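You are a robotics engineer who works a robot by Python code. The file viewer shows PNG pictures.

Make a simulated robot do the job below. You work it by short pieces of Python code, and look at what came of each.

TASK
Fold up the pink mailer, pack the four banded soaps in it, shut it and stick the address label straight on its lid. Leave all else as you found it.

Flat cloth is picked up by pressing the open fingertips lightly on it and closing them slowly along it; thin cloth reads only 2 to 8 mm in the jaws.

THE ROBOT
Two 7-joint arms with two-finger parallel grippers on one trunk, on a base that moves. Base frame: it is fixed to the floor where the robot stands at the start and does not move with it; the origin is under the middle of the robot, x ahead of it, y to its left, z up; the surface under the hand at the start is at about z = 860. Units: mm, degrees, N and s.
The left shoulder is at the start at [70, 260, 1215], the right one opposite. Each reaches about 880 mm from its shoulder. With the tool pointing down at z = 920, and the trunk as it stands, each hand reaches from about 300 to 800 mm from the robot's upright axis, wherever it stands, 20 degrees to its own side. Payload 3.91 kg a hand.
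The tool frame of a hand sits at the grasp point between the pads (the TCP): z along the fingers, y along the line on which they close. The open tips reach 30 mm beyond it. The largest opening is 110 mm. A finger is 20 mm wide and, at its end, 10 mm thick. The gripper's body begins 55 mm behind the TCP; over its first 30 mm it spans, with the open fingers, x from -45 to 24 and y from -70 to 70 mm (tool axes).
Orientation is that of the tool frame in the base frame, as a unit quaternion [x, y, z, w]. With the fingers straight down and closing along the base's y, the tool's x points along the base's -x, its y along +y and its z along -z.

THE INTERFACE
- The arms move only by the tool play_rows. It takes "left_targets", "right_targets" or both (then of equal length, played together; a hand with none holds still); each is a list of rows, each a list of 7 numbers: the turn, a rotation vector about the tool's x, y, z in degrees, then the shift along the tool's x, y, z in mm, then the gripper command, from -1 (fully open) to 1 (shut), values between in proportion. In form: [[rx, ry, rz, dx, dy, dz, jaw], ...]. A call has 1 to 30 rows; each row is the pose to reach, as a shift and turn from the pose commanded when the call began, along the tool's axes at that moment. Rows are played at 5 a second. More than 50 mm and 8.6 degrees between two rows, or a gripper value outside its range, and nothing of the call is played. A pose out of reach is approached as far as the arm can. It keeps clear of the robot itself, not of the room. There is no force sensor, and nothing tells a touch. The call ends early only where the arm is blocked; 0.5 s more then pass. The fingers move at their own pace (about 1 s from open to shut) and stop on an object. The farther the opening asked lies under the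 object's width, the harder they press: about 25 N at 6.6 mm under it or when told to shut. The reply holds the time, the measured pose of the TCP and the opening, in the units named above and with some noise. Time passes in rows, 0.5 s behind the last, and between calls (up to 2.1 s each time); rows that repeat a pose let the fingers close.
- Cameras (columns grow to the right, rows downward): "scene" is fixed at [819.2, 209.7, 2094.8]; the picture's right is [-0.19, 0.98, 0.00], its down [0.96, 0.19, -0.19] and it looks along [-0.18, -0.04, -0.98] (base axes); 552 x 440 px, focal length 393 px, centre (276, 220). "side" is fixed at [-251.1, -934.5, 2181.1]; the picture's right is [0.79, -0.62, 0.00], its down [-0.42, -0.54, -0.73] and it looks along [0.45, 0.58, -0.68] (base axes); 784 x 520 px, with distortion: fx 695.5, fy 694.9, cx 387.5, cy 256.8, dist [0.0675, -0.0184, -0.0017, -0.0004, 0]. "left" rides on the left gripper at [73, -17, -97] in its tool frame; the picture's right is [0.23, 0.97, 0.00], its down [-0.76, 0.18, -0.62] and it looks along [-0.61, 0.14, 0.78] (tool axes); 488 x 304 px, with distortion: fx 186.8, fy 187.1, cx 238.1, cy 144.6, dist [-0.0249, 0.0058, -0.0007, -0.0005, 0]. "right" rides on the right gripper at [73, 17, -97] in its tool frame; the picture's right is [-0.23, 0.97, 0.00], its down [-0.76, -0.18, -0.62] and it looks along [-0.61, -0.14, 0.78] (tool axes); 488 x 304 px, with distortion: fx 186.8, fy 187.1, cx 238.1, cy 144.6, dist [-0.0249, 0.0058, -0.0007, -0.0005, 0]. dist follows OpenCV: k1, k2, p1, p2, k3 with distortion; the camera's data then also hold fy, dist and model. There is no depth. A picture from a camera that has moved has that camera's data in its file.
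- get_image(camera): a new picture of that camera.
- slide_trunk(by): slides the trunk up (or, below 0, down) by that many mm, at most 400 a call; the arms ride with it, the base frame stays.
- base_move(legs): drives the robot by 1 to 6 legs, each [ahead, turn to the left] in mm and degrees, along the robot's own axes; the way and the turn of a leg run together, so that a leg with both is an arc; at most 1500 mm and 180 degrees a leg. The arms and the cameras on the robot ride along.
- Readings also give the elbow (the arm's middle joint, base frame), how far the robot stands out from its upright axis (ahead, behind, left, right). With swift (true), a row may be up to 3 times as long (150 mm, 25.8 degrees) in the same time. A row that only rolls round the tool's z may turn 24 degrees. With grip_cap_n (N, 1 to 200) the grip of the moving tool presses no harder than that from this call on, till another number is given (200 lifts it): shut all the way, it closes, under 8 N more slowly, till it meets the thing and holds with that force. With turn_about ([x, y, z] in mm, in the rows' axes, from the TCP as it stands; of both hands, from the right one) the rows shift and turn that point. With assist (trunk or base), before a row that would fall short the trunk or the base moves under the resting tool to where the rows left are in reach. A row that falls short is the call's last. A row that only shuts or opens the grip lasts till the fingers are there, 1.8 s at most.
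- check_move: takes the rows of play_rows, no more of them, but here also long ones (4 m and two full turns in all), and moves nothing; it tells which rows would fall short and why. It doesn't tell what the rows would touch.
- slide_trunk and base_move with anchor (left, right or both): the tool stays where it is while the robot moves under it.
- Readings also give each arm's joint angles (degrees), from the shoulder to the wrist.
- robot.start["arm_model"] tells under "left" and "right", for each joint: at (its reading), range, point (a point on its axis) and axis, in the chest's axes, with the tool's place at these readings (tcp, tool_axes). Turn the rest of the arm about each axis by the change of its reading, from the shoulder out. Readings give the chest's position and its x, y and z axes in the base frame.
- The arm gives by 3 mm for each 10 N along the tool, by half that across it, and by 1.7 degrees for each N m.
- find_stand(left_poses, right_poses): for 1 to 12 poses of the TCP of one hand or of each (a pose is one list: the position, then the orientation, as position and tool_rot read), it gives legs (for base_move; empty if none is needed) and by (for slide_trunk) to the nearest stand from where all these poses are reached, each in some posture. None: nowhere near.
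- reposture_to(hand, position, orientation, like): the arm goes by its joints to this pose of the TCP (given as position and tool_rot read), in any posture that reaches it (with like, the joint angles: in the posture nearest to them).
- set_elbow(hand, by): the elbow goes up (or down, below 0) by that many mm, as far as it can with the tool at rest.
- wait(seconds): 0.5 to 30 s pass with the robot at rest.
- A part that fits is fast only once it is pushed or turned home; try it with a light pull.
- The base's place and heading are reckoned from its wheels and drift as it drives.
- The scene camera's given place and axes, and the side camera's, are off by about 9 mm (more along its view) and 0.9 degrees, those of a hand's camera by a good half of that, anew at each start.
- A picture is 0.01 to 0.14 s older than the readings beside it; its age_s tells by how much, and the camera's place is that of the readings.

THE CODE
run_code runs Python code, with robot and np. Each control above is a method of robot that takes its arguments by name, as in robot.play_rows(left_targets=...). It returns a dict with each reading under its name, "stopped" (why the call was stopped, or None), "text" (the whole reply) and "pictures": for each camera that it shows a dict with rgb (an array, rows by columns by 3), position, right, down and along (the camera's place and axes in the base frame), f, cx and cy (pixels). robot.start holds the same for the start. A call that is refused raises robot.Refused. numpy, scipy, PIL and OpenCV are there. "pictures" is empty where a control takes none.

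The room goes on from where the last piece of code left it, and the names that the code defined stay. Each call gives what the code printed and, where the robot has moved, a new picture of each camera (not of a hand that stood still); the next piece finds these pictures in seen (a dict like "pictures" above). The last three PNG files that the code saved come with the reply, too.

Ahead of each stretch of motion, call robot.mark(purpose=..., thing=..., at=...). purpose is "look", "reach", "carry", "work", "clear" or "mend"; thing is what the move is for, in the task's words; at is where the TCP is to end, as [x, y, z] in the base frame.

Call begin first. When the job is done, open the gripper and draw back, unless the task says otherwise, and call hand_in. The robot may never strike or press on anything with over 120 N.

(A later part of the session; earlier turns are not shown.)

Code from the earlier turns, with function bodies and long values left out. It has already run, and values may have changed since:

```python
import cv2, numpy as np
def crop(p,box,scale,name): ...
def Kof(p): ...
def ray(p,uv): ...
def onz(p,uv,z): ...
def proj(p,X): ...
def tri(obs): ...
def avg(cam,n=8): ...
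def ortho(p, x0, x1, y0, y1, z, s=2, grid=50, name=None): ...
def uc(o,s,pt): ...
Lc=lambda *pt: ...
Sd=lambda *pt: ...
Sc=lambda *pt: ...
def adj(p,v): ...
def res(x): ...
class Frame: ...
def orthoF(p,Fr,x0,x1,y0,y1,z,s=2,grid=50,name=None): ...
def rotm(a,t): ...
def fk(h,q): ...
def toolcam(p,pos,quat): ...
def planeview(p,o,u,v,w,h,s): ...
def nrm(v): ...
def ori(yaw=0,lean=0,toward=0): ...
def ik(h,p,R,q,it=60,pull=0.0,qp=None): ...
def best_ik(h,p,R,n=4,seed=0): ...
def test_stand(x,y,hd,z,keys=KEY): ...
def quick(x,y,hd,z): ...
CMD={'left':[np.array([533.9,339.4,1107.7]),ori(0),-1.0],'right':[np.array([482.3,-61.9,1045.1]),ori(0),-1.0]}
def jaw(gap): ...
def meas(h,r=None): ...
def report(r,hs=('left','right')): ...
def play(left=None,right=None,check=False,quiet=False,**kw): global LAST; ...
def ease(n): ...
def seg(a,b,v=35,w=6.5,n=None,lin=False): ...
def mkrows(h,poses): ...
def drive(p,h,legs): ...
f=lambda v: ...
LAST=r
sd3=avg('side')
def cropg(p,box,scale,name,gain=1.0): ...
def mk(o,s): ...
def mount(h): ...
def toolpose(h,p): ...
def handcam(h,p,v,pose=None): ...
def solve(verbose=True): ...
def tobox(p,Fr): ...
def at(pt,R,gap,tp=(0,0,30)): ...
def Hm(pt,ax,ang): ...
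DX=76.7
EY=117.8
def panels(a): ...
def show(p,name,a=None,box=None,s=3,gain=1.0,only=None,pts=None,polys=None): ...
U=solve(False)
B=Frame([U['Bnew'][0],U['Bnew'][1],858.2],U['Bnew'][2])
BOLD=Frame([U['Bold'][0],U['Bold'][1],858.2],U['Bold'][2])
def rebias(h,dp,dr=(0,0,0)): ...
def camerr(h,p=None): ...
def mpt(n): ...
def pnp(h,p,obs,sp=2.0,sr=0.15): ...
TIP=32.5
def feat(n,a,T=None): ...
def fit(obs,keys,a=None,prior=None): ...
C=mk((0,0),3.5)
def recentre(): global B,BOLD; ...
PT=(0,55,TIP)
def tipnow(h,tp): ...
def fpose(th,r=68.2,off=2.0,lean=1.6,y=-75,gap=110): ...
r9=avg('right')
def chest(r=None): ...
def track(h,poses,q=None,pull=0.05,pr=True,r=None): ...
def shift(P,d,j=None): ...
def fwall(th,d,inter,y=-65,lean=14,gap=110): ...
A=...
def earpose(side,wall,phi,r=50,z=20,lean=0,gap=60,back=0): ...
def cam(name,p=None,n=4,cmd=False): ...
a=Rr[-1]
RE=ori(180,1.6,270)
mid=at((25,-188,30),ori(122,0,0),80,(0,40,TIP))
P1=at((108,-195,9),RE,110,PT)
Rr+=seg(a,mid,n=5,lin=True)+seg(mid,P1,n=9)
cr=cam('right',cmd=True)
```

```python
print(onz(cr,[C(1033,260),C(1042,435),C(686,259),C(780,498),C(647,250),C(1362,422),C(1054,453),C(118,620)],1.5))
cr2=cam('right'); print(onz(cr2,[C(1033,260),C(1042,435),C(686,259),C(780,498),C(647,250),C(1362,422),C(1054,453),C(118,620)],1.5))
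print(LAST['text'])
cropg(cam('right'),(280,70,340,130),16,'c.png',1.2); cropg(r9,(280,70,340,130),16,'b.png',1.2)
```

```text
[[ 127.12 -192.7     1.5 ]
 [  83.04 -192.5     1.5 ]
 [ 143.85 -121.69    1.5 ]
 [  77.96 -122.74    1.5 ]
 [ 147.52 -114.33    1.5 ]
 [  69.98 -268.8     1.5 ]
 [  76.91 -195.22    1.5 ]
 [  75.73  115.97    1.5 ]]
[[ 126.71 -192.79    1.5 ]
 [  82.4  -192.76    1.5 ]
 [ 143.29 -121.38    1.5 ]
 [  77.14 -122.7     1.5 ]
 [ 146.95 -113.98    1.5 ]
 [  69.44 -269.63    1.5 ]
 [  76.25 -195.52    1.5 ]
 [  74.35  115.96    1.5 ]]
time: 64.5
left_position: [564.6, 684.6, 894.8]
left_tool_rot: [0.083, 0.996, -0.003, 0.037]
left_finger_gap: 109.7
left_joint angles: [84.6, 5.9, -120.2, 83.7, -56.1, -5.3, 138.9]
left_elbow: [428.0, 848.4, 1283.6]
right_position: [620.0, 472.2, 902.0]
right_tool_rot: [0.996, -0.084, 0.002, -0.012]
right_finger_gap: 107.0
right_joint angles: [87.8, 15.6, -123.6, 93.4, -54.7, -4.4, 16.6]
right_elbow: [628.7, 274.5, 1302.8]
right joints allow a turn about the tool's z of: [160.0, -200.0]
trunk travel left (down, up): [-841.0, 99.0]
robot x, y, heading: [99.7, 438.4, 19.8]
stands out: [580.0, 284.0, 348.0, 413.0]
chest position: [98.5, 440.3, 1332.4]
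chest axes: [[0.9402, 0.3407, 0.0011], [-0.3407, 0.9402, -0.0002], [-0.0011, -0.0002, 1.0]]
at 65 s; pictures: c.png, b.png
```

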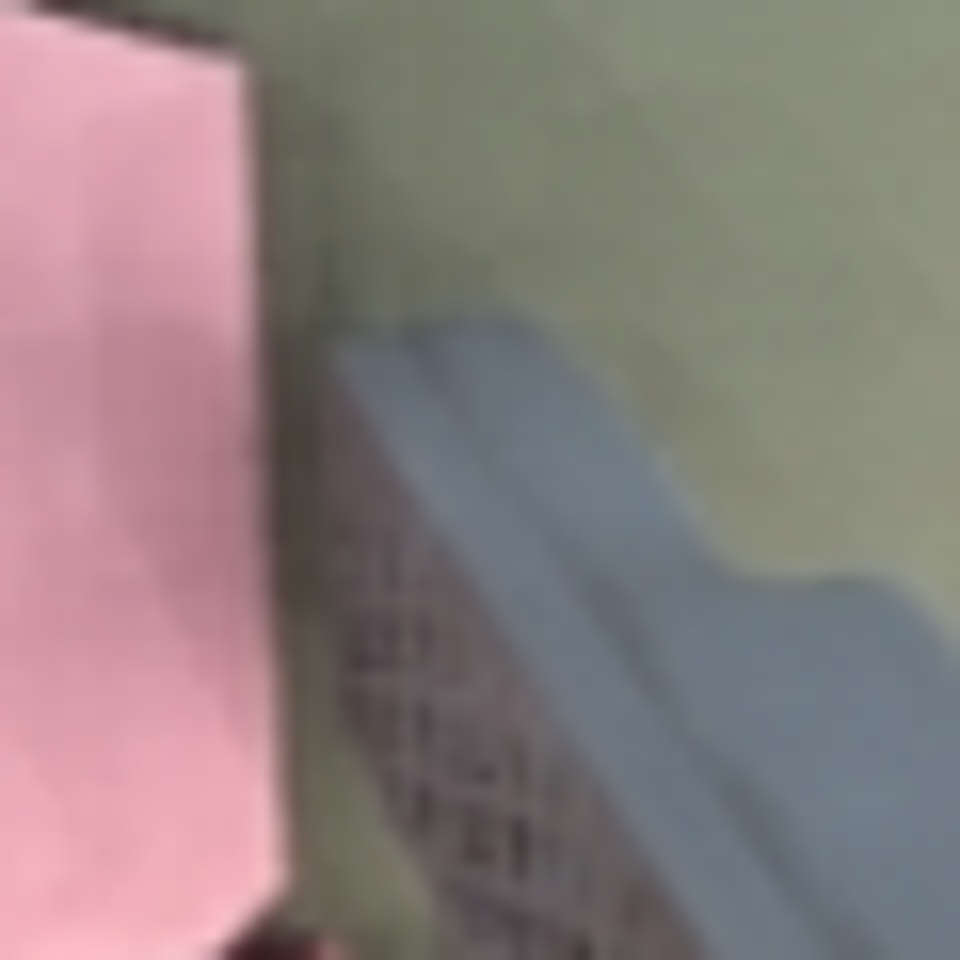

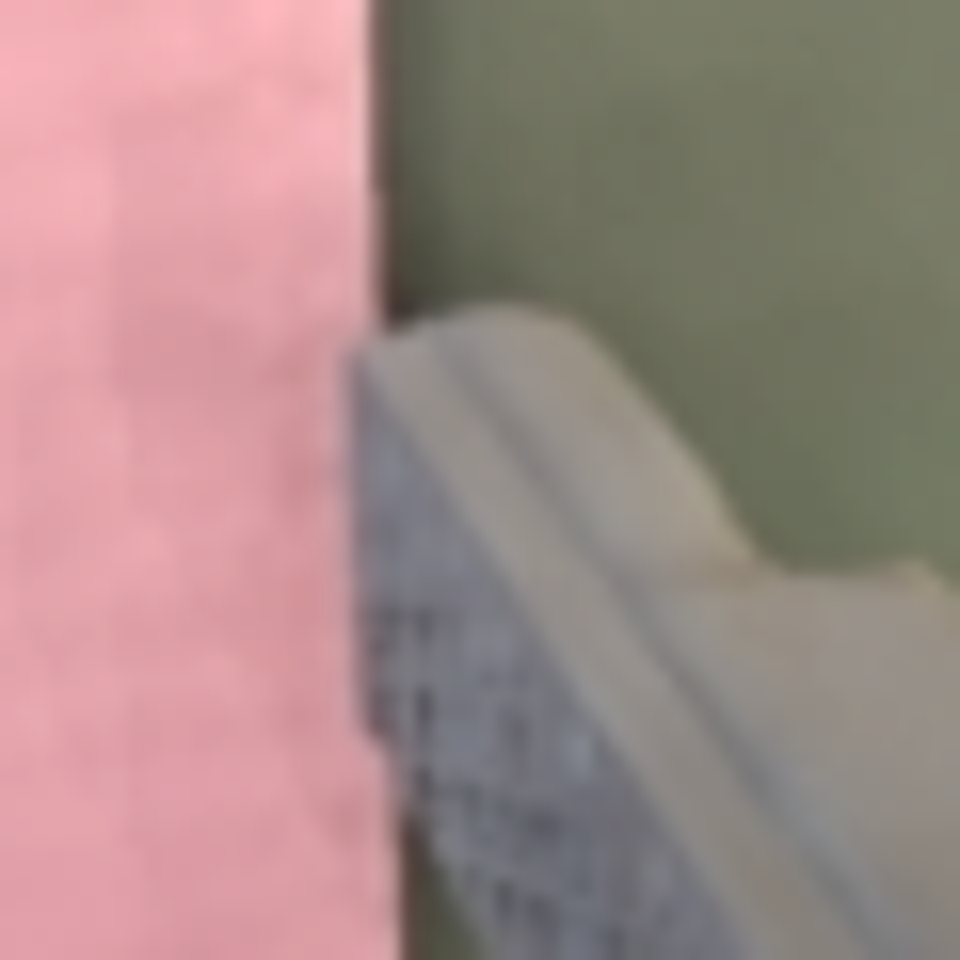

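```python
A.update(x=-1.0,y=-1.8); recentre()   # mean of both hand cameras
def flap(th,yh,r,side,x,lean=1.6,off=2.0,gap=110,d=0,yaw=180,zh=1.0,base=0):
    """pad point d above the tip sits at radius r of a flap hinged along x at y=yh; side -1: flap lies toward -y"""
    t=np.radians(th); R=ori(yaw,lean,90*side); s=np.sign((R@[0,1,0])[1])*side
    return at((x,yh+side*(r*np.cos(t)+off*np.sin(t)),zh+r*np.sin(t)-off*np.cos(t)),R,gap,(0,s*gap/2,TIP-d))
ye=-190.8; yh=-118.8
RE=ori(180,1.6,270)
Rr=[at((108,ye+dy,z),RE,110,PT) for dy,z in[(-4,4),(-3,-1),(-0.5,-3),(2,-4.5),(4,-5),(4,-5),(3.4,-2.5),(2.8,0)]]
Rr+=[flap(th,yh,72-2.8,-1,108) for th in(4,10,18,27,36,45,54,62)]
robot.mark(purpose='work',thing='pink mailer back right ear',at=Rr[-1][0].tolist())
r=play(right=Rr); camerr('left');camerr('right'); tipnow('right',PT)
A['eBR']=60
cr=cam('right'); show(cr,'b.png',A,(0,0,400,230),3.5); show(cam('side'),'a.png',A,(225,140,385,260),8)
```

```text
t 68.2 stopped None chest z 1332.4
left box [16.79 60.84 36.6 ] err [ 0.65 -1.82  8.18] rot [ 0.01 -0.25  0.25] gap 109.7 
    q [84.6, 5.9, -120.2, 83.7, -56.1, -5.3, 138.9] elbow [-145.  199.  425.]
right box [106.77 -99.57  95.9 ] err [-1.23 -0.59  0.72] rot [-0.1  -0.1   0.08] gap 110.2 
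    q [92.3, 11.9, -119.3, 91.9, -59.8, 0.8, 19.3] elbow [ 143. -311.  473.]
left camerr [-0.07 -0.69  7.96] [-0.02 -0.26  0.18]
right camerr [-0.1   0.65  1.03] [-0.15 -0.11  0.1 ]
tip [ 106.9  -153.7    61.97] [ 108.06 -152.49   62.33]
at 68 s; pictures: scene, right, side, b.png, a.png
```

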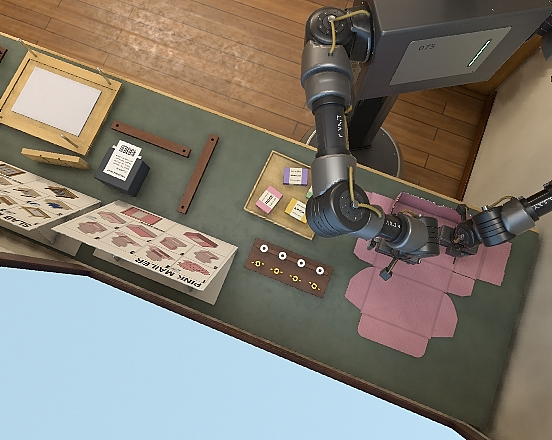

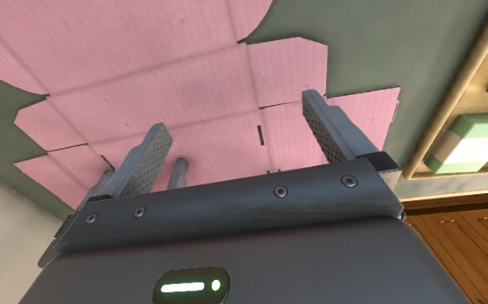

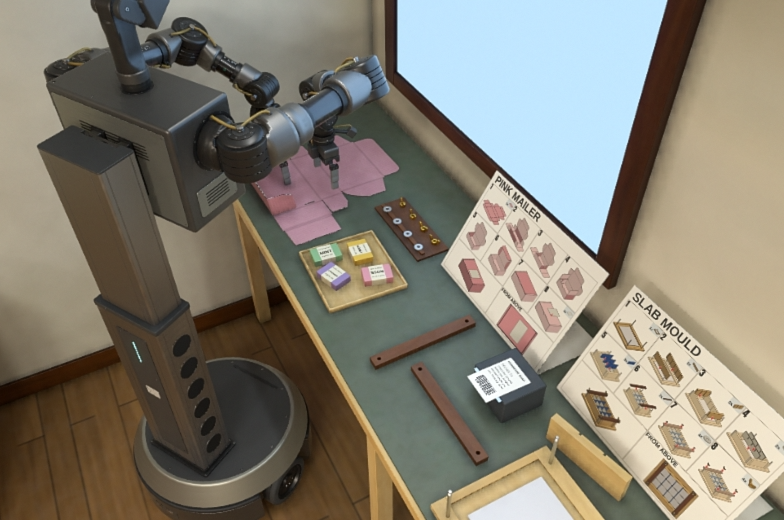

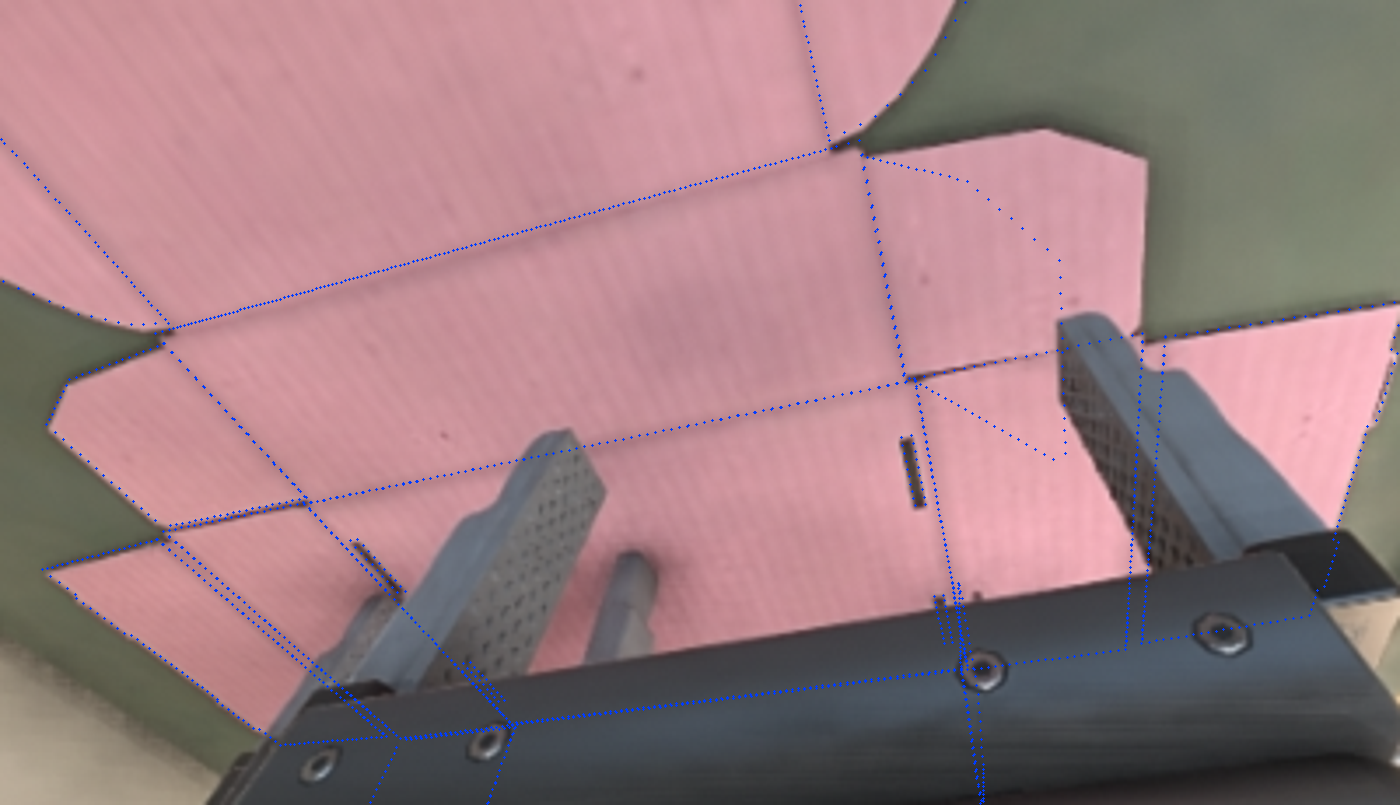

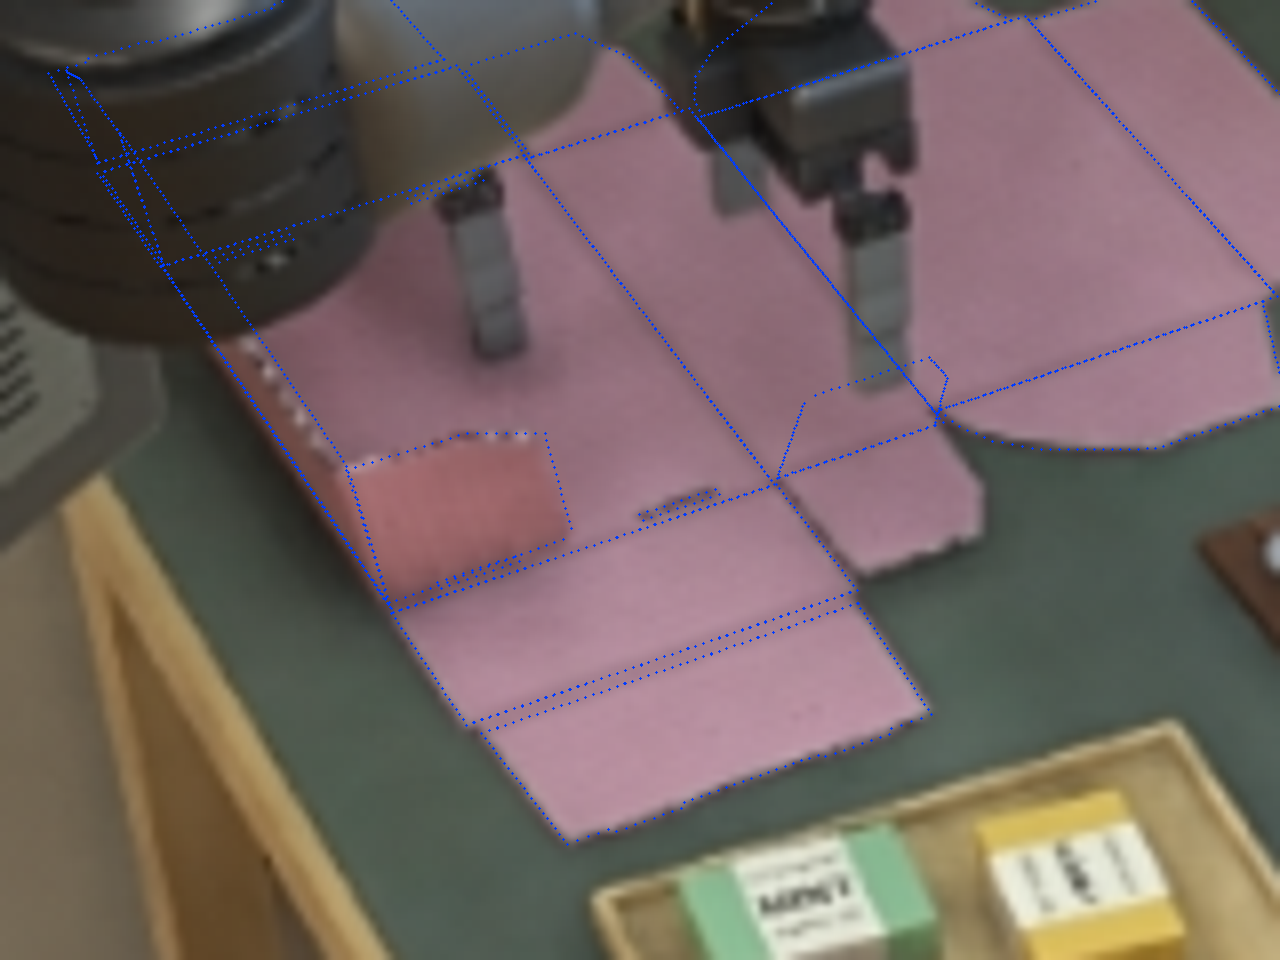

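```python
S8=mk((225,140),8); cs=cam('side',n=8)
A=fit([(cr,{'sRB':C(913,472),'bRB':C(905,380),'hR':C(832,149),'earRB':C(1147,159),('eBR',142,-163):C(1046,128),'earLB':C(48,428),'iLB':C(43,569),'bLB':C(310,501)})],['x','y','yaw','eBR'],{**A,'eBR':3})
A0={**A,'eBR':0}
show(cs,'a.png',A0,(310,190,360,225),24); show(cr,'b.png',A0,(230,20,350,120),10)
p=cam('side',sd3); show(p,'c.png',None,(320,170,370,205),24)
```

```text
{'x': np.float64(-0.9), 'y': np.float64(-0.1), 'yaw': np.float64(-0.1), 'eBR': np.float64(2.9)} res [ 0.3  0.5  0.9 -0.1  0.4 -0.2  0.7 -0.3 -1.8  0.5  0.1 -0.6  0.2  0.3 -0.5  0. ]
at 68 s; pictures: a.png, b.png, c.png
```

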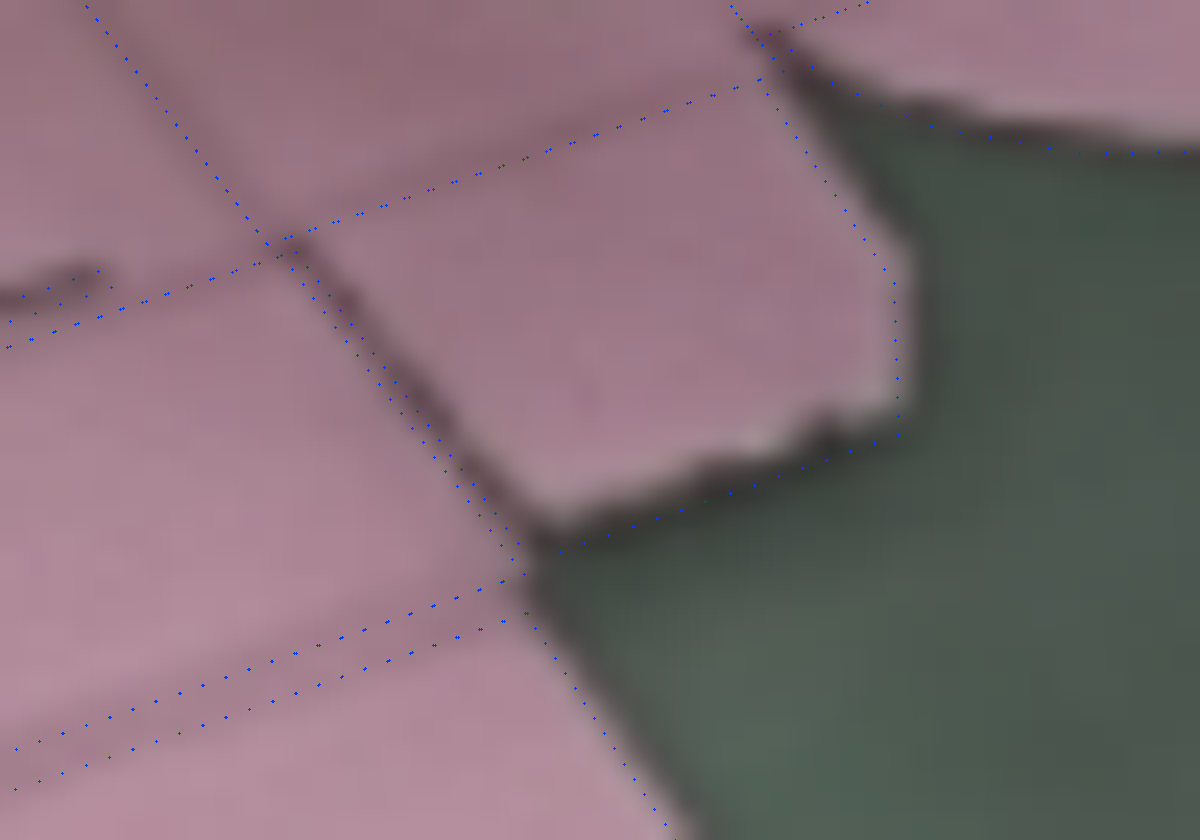

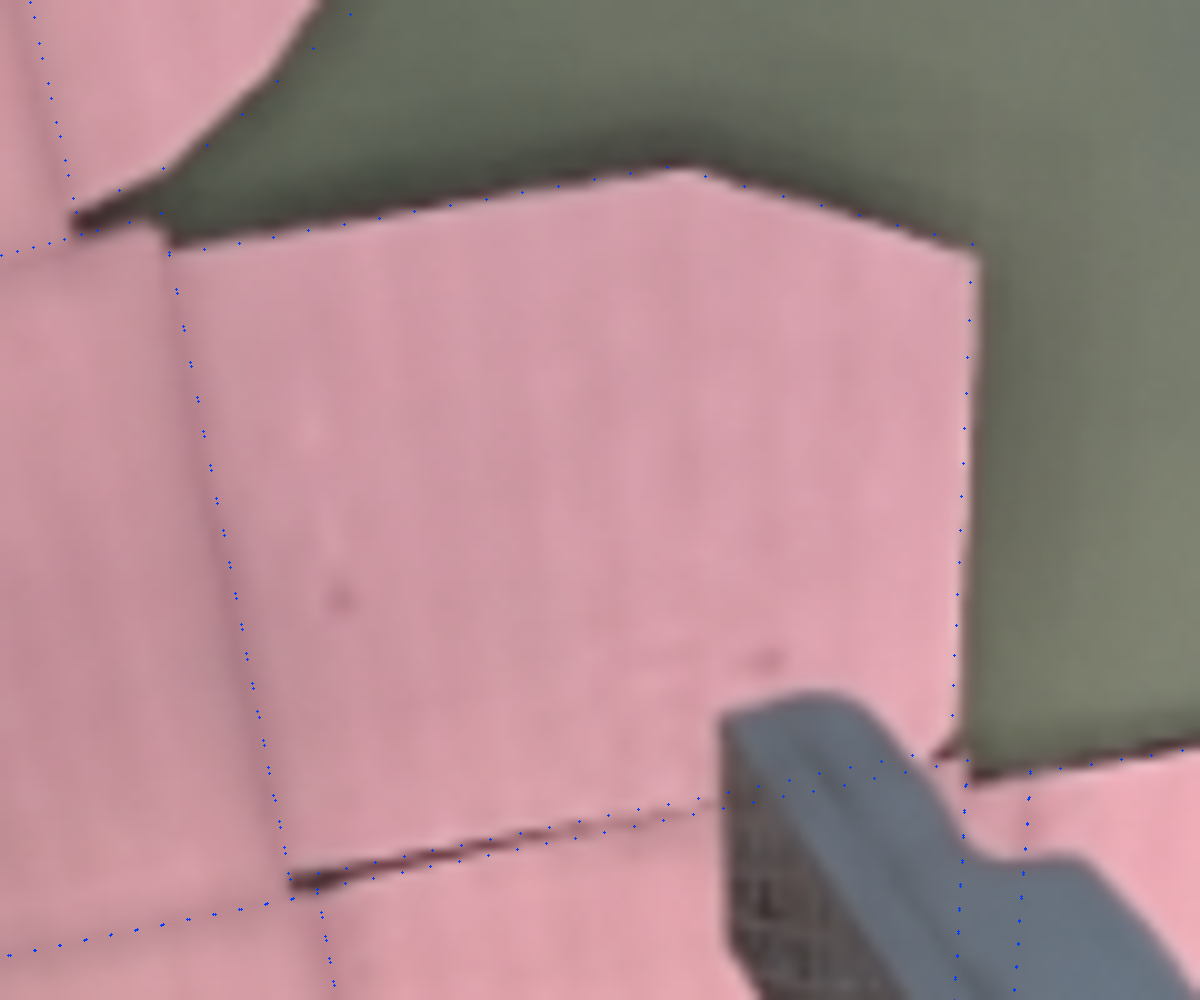

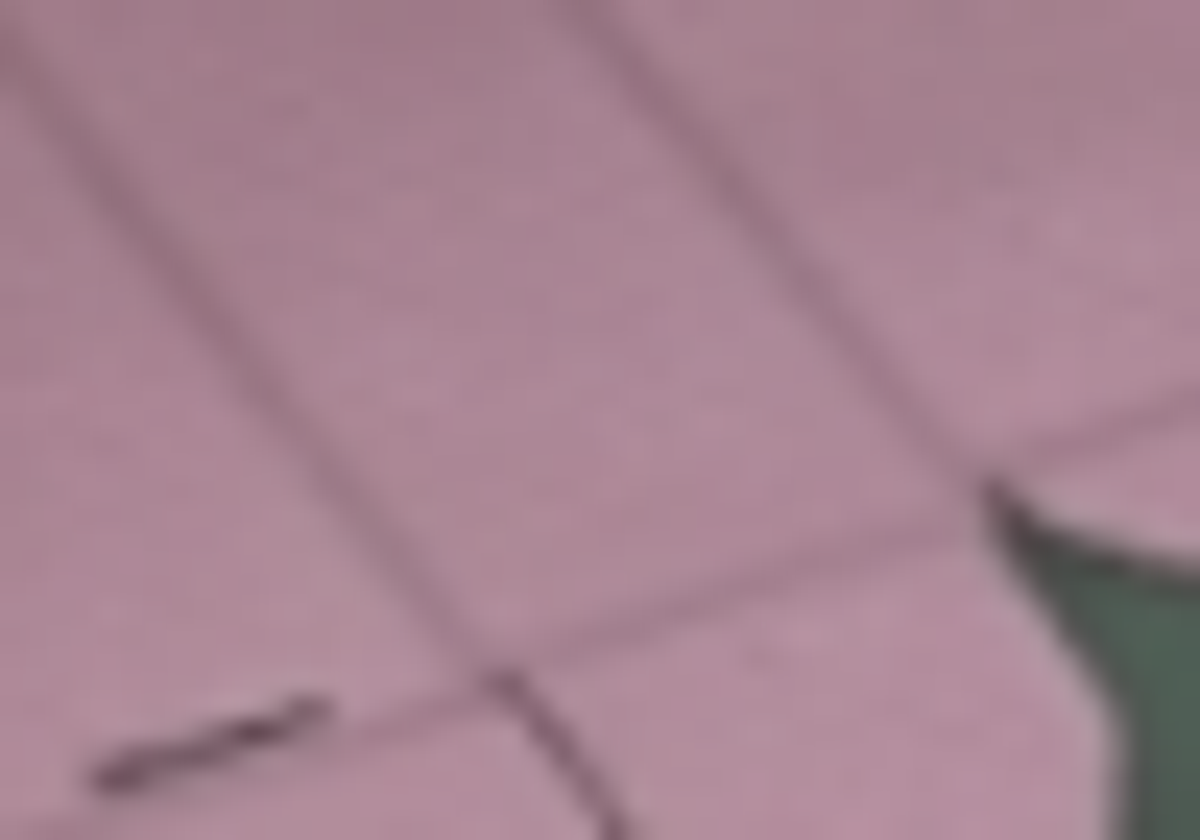

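```python
recentre()
def flap2(th,yh,R0,side,x,d,lean,inter,gap=110,yaw=180):
    if th<=90-lean: return flap(th,yh,R0-inter,side,x,lean,1.6,gap,d,yaw)
    return flap(th,yh,R0-d,side,x,lean,1.8,gap,0,yaw)
ye=-190.7; yh=-118.6
RE=ori(180,2.5,270)
Rr=[at((108,y,z),RE,110,PT) for y,z in[(-166,56),(-183,42),(-194,24),(-197,9),(-195,1),(-192.5,-1.2),(-189.5,-1.2),(-188.4,-1.0)]]
Rr+=[flap2(th,yh,72,-1,108,d,l,i,g) for th,d,l,i,g in[(5,3.5,6,2.2,110),(9,3.5,11,2.2,110),(14,3.5,16,2.2,110),(20,4.5,20,1.9,110),(28,6.5,22,1.4,110),(38,9,22,0.9,110),(50,12,22,0.4,110),(62,15,22,0,100),(76,17,22,0,88),(91,17,22,0,74),(106,17,22,0,60),(121,17,22,0,45),(135,17,21,0,45),(146,17,20,0,45),(153,17,20,0,45)]]
Rr+=[Rr[-1]]*6
track('right',Rr); play(right=Rr,check=True)
robot.mark(purpose='work',thing='pink mailer back right ear',at=Rr[-1][0].tolist())
r=play(right=Rr); camerr('left');camerr('right')
A['eBR']=150
cr=cam('right'); show(cr,'b.png',A,(0,0,400,230),3.5); show(cam('side'),'a.png',A,(225,140,385,260),8)
```

```text
right maxerr 0.0 min margin [ 79.  38.  29.  37.  23.  97. 153.] end q [ 75.  22. -99.  92. -55. -16.   4.] elbow [ 149. -374.  378.] max elbow y -327
every row is in reach
t 74.1 stopped None chest z 1327.2
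left box [17.63 61.   36.6 ] err [ 0.65 -1.82  8.18] rot [ 0.01 -0.25  0.25] gap 109.7 
    q [85.0, 6.1, -120.0, 84.2, -56.4, -5.2, 139.2] elbow [-146.  199.  425.]
right box [107.26 -61.66  66.1 ] err [-0.74 -1.27  0.29] rot [-0.24 -0.04 -0.01] gap 44.6 
    q [86.0, 18.6, -117.3, 94.2, -42.4, -10.3, 12.1] elbow [ 156. -352.  431.]
left camerr [ 0.03 -0.67  7.95] [-0.02 -0.26  0.19]
right camerr [-0.54 -2.07  1.35] [-0.3   0.02  0.01]
at 74 s; pictures: scene, right, side, b.png, a.png
```

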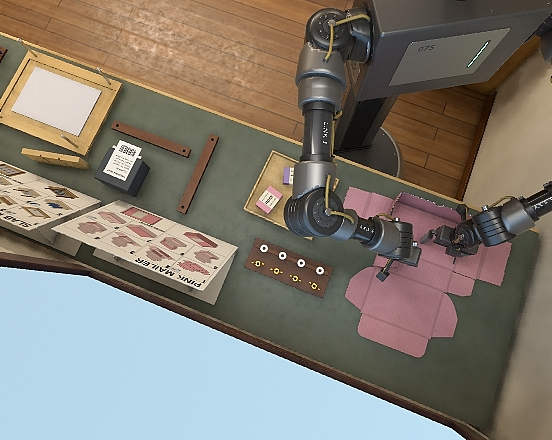

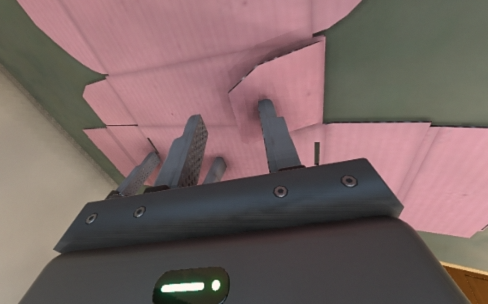

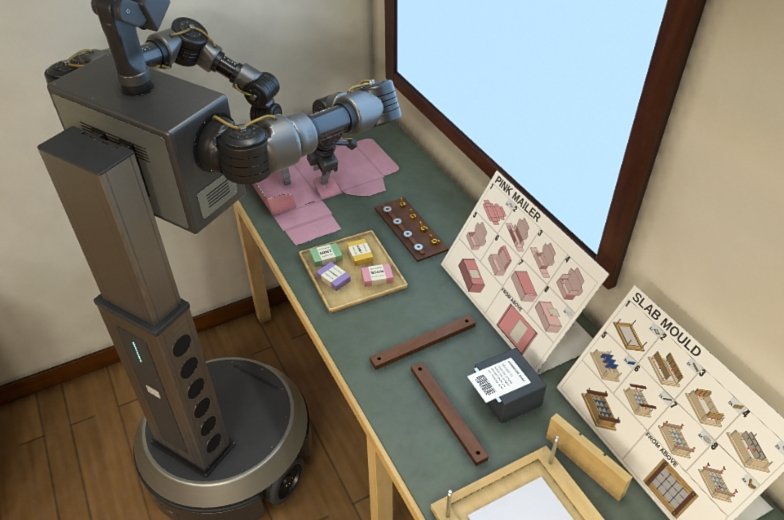

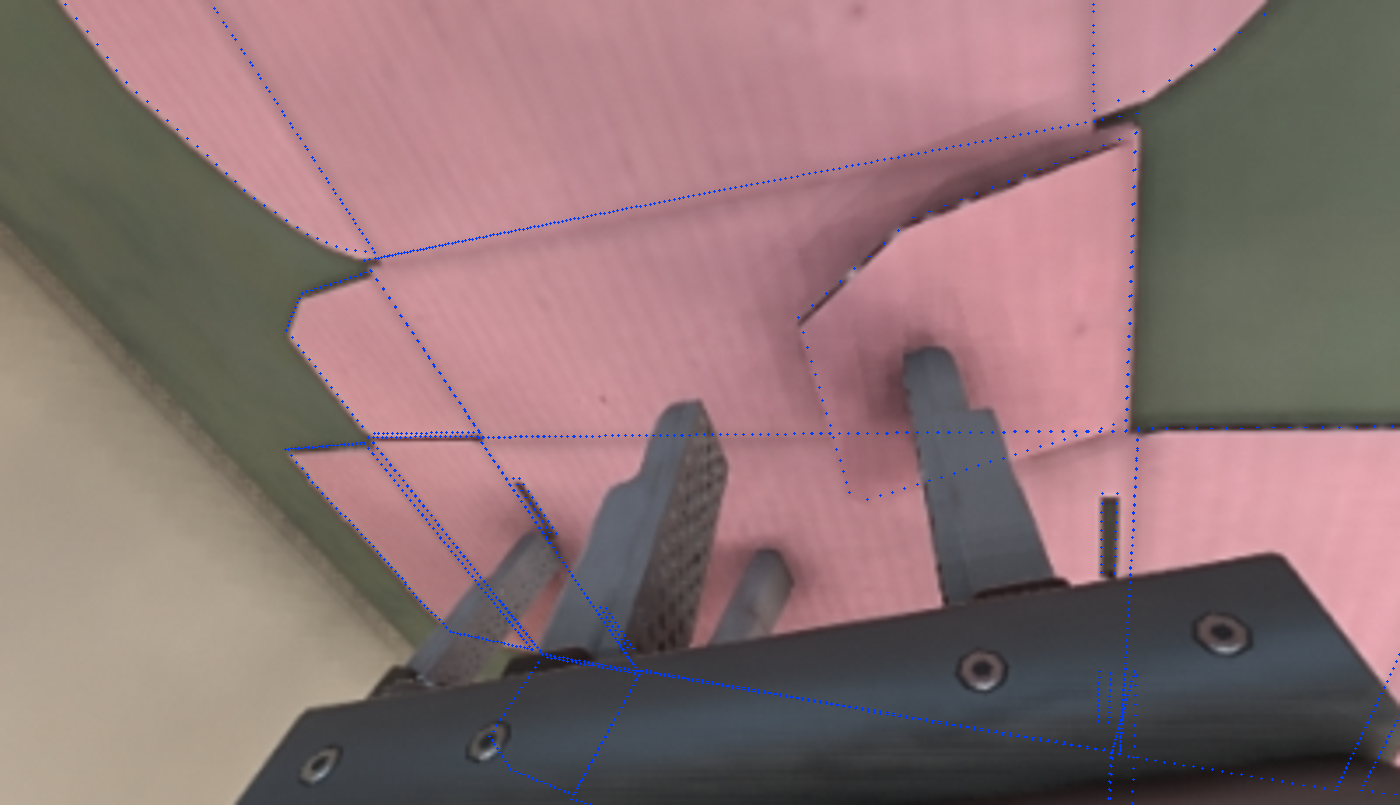

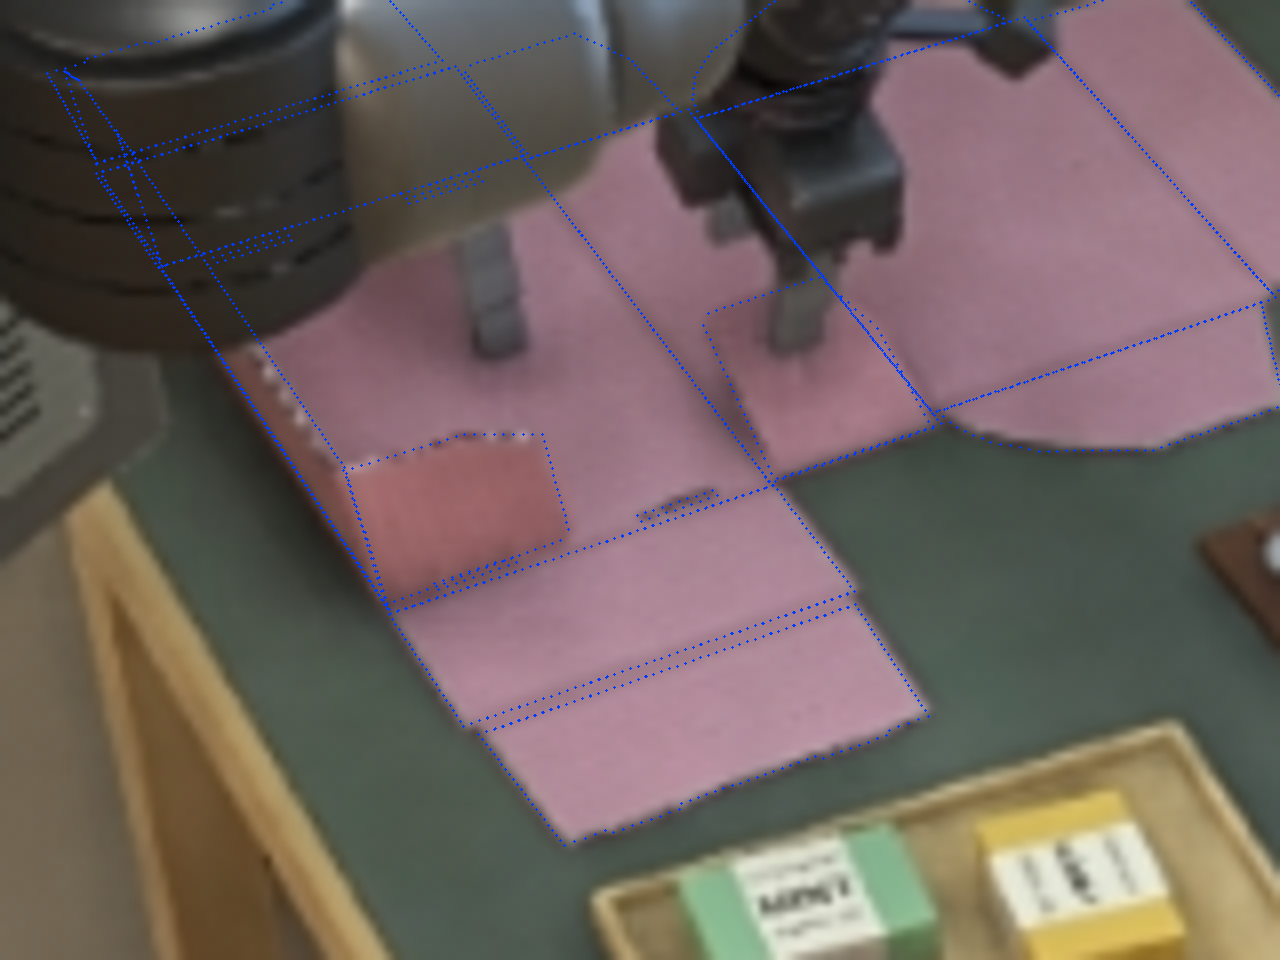

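```python
def earh(th,lean,gap,G=(48,47.5),y=-119.4,dz=0):
    """back wall at th; grip point G=(along ear, up the wall); lean>0 toward the robot"""
    t=np.radians(th); e,h=G
    return at((DX+h*np.cos(t)-e*np.sin(t),y,1+h*np.sin(t)+e*np.cos(t)+dz),ori(180,lean,180),gap,(0,0,TIP-18))
Rel=[flap2(th,yh,72,-1,108,17,l,0,45) for th,l in[(142,19),(124,17),(104,14),(86,11)]]
for l0_ in(-15,-25):
    P1=earh(0,l0_,36)
    R1_=Rel+seg(Rel[-1],P1,n=6)
    Up=[earh(92*s,l0_+(33-l0_)*s,-1) for s in ease(14)]
    track('right',R1_+Up); play(right=R1_+Up,check=True)
```

```text
right maxerr 0.0 min margin [ 81.   8.  13.  35.   3.  86. 102.] end q [  88.  -15. -134.  108.  -81.  -29.   70.] elbow [  41. -170.  438.] max elbow y -170
every row is in reach
right maxerr 0.0 min margin [ 81.   8.  14.  35.   3.  84. 102.] end q [  88.  -15. -133.  108.  -81.  -29.   70.] elbow [  41. -171.  438.] max elbow y -171
every row is in reach
at 74 s; pictures: scene, side
```

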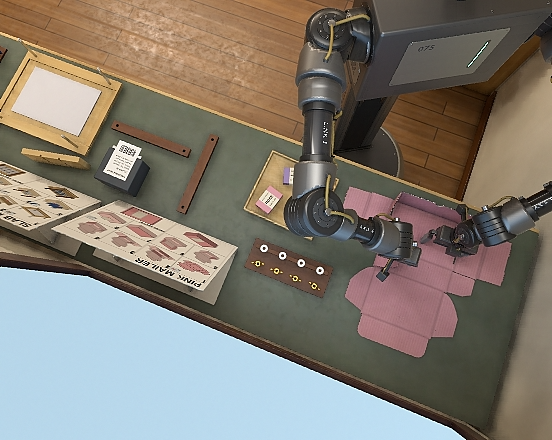

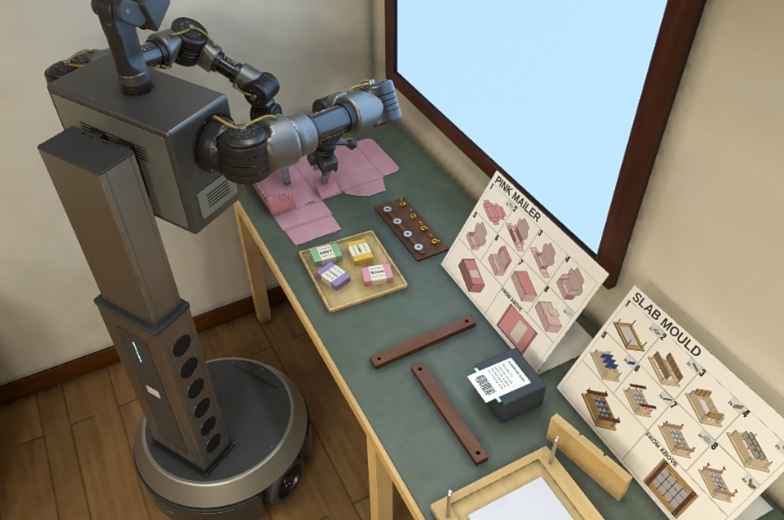

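```python
for l0_ in(-45,-35):
    P1=earh(0,l0_,36)
    R1_=Rel+seg(Rel[-1],P1,n=7)
    Up=[earh(92*s,l0_+(33-l0_)*s,-1) for s in ease(14)]
    track('right',R1_+Up); play(right=R1_+Up,check=True)
# start the backward lean already while the ear is let up
def flapx(th,ly,lx,gap=45,r=55,x=108):
    t=np.radians(th); R=rotm([0,1,0],np.radians(lx))@ori(180,ly,270)
    return at((x,yh-(r*np.cos(t)+1.8*np.sin(t)),1+r*np.sin(t)-1.8*np.cos(t)),R,gap,(0,gap/2,TIP))
Rel=[flapx(th,ly,lx,45,r) for th,ly,lx,r in[(143,19,2,55),(127,16,7,55),(108,13,13,54),(90,9,19,52)]]
P1=earh(0,-35,36); R1_=Rel+seg(Rel[-1],P1,n=4)
for P in R1_:
    g=(1-P[2])*55; print(np.round(B.l(P[0]+P[1]@[0,g/2,TIP])),np.round(B.l(P[0]+P[1]@[0,-g/2,TIP])))
robot.mark(purpose='reach',thing='pink mailer back right ear',at=P1[0].tolist())
r=play(right=R1_); camerr('right')
A['eBR']=87
cr=cam('right'); show(cr,'b.png',A,(0,0,400,230),3.5); show(cam('side'),'a.png',A,(225,140,385,260),8)
```

```text
right maxerr 0.0 min margin [ 81.   8.   1.  32.   3.  36. 102.] end q [  88.  -15. -133.  108.  -81.  -29.   70.] elbow [  42. -172.  436.] max elbow y -172
every row is in reach
right maxerr 0.0 min margin [ 81.   8.  14.  35.   3.  64. 102.] end q [  88.  -15. -133.  108.  -81.  -29.   70.] elbow [  42. -171.  437.] max elbow y -171
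every row is in reach
[108. -76.  36.] [109. -33.  50.]
[108. -87.  46.] [110. -44.  58.]
[ 108. -104.   53.] [110. -60.  63.]
[ 108. -120.   53.] [110. -76.  60.]
[ 109. -124.   49.] [111. -81.  54.]
[ 111. -129.   43.] [112. -89.  46.]
[ 113. -134.   38.] [113. -96.  39.]
[ 114. -137.   34.] [ 114. -101.   34.]
t 76.7 stopped None chest z 1331.3
left box [17.63 61.   36.6 ] err [ 0.65 -1.82  8.18] rot [ 0.01 -0.25  0.25] gap 109.7 
    q [84.7, 6.0, -120.2, 83.8, -56.2, -5.2, 138.9] elbow [-146.  201.  424.]
right box [ 133.64 -120.53   61.  ] err [ 1.13 -1.13  0.12] rot [-0.02  0.05 -0.2 ] gap 35.5 
    q [84.6, 7.4, -130.8, 54.0, -56.5, 53.0, -7.9] elbow [ 129. -286.  417.]
right camerr [ 2.13 -1.05  0.25] [ 0.13 -0.03 -0.3 ]
at 77 s; pictures: scene, right, side, b.png, a.png
```

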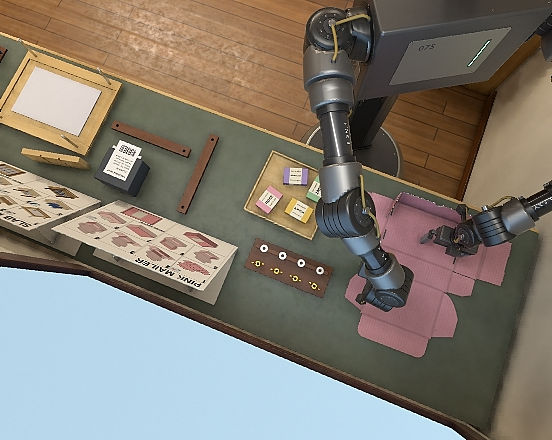

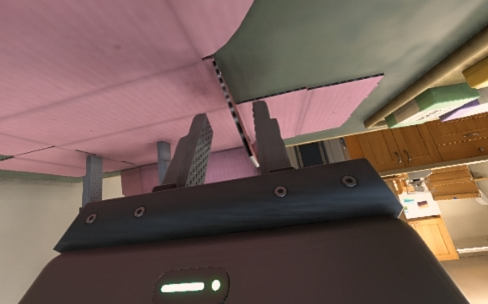

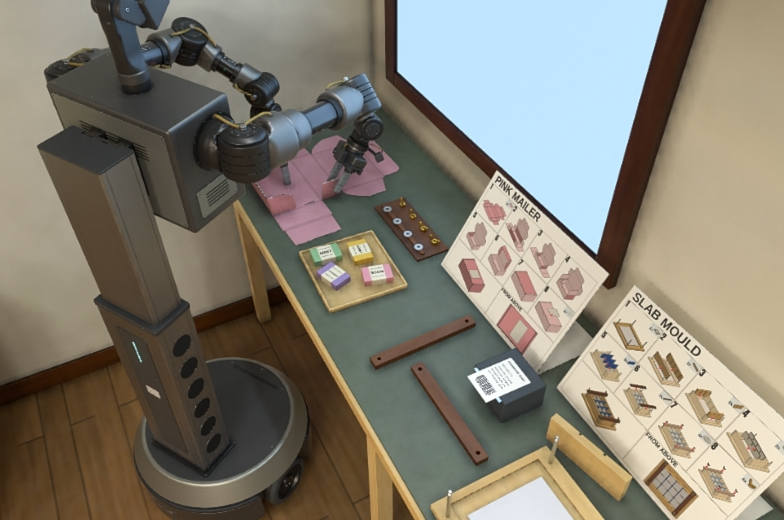

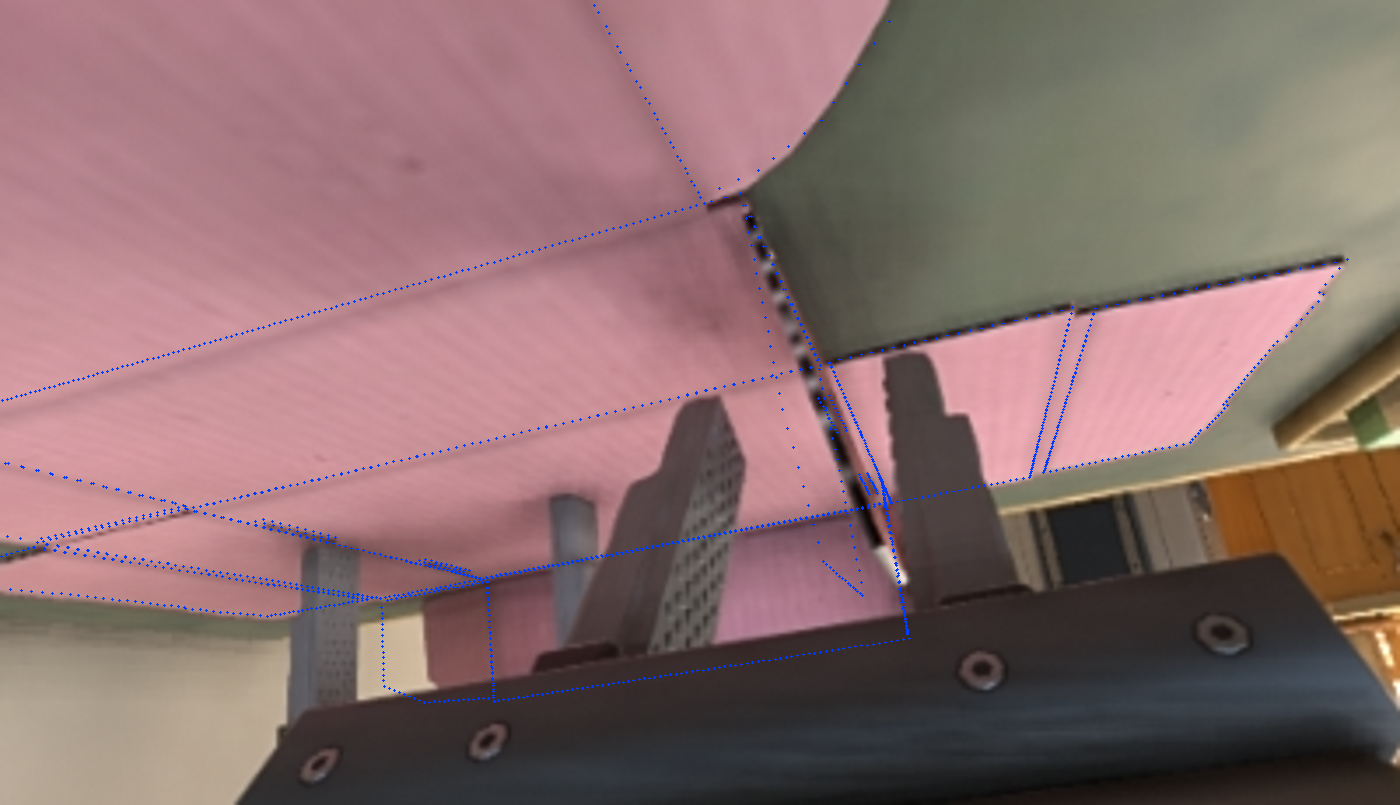

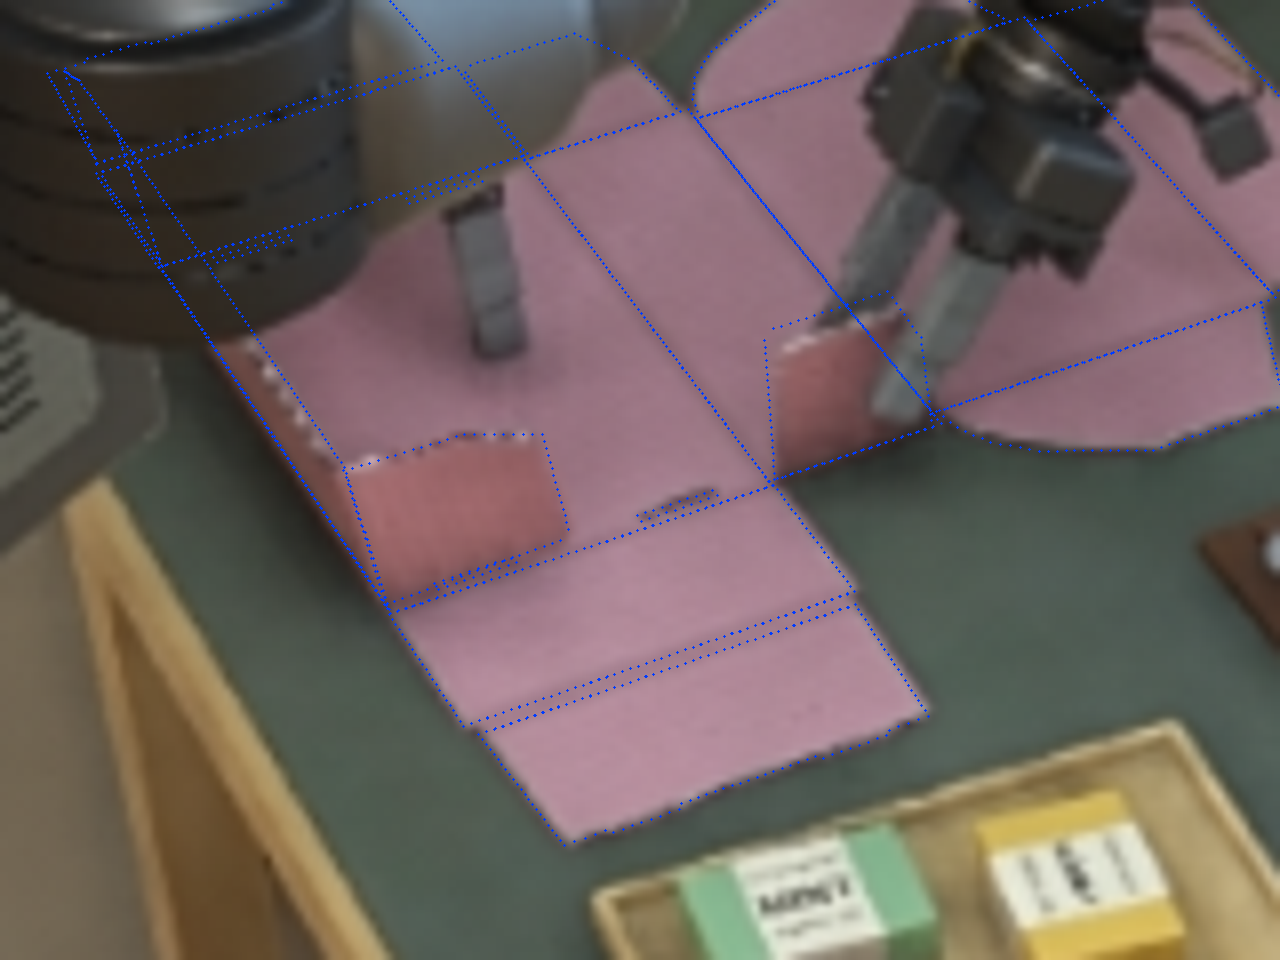

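```python
cs=cam('side',n=8); csc=cam('scene',n=8)
A=fit([(cr,{('eBR',129.4,-190):C(904,582),('eBR',142,-163):C(881,549)})],['eBR'],A)
show(csc,'a.png',A,(365,180,465,250),12); show(cs,'b.png',A,(255,160,355,225),12); show(cr,'c.png',A,(100,120,290,210),6)
```

```text
{'eBR': np.float64(77.2)} res [ -5.8 -11.5 -17.1 -43.9]
at 77 s; pictures: a.png, b.png, c.png
```

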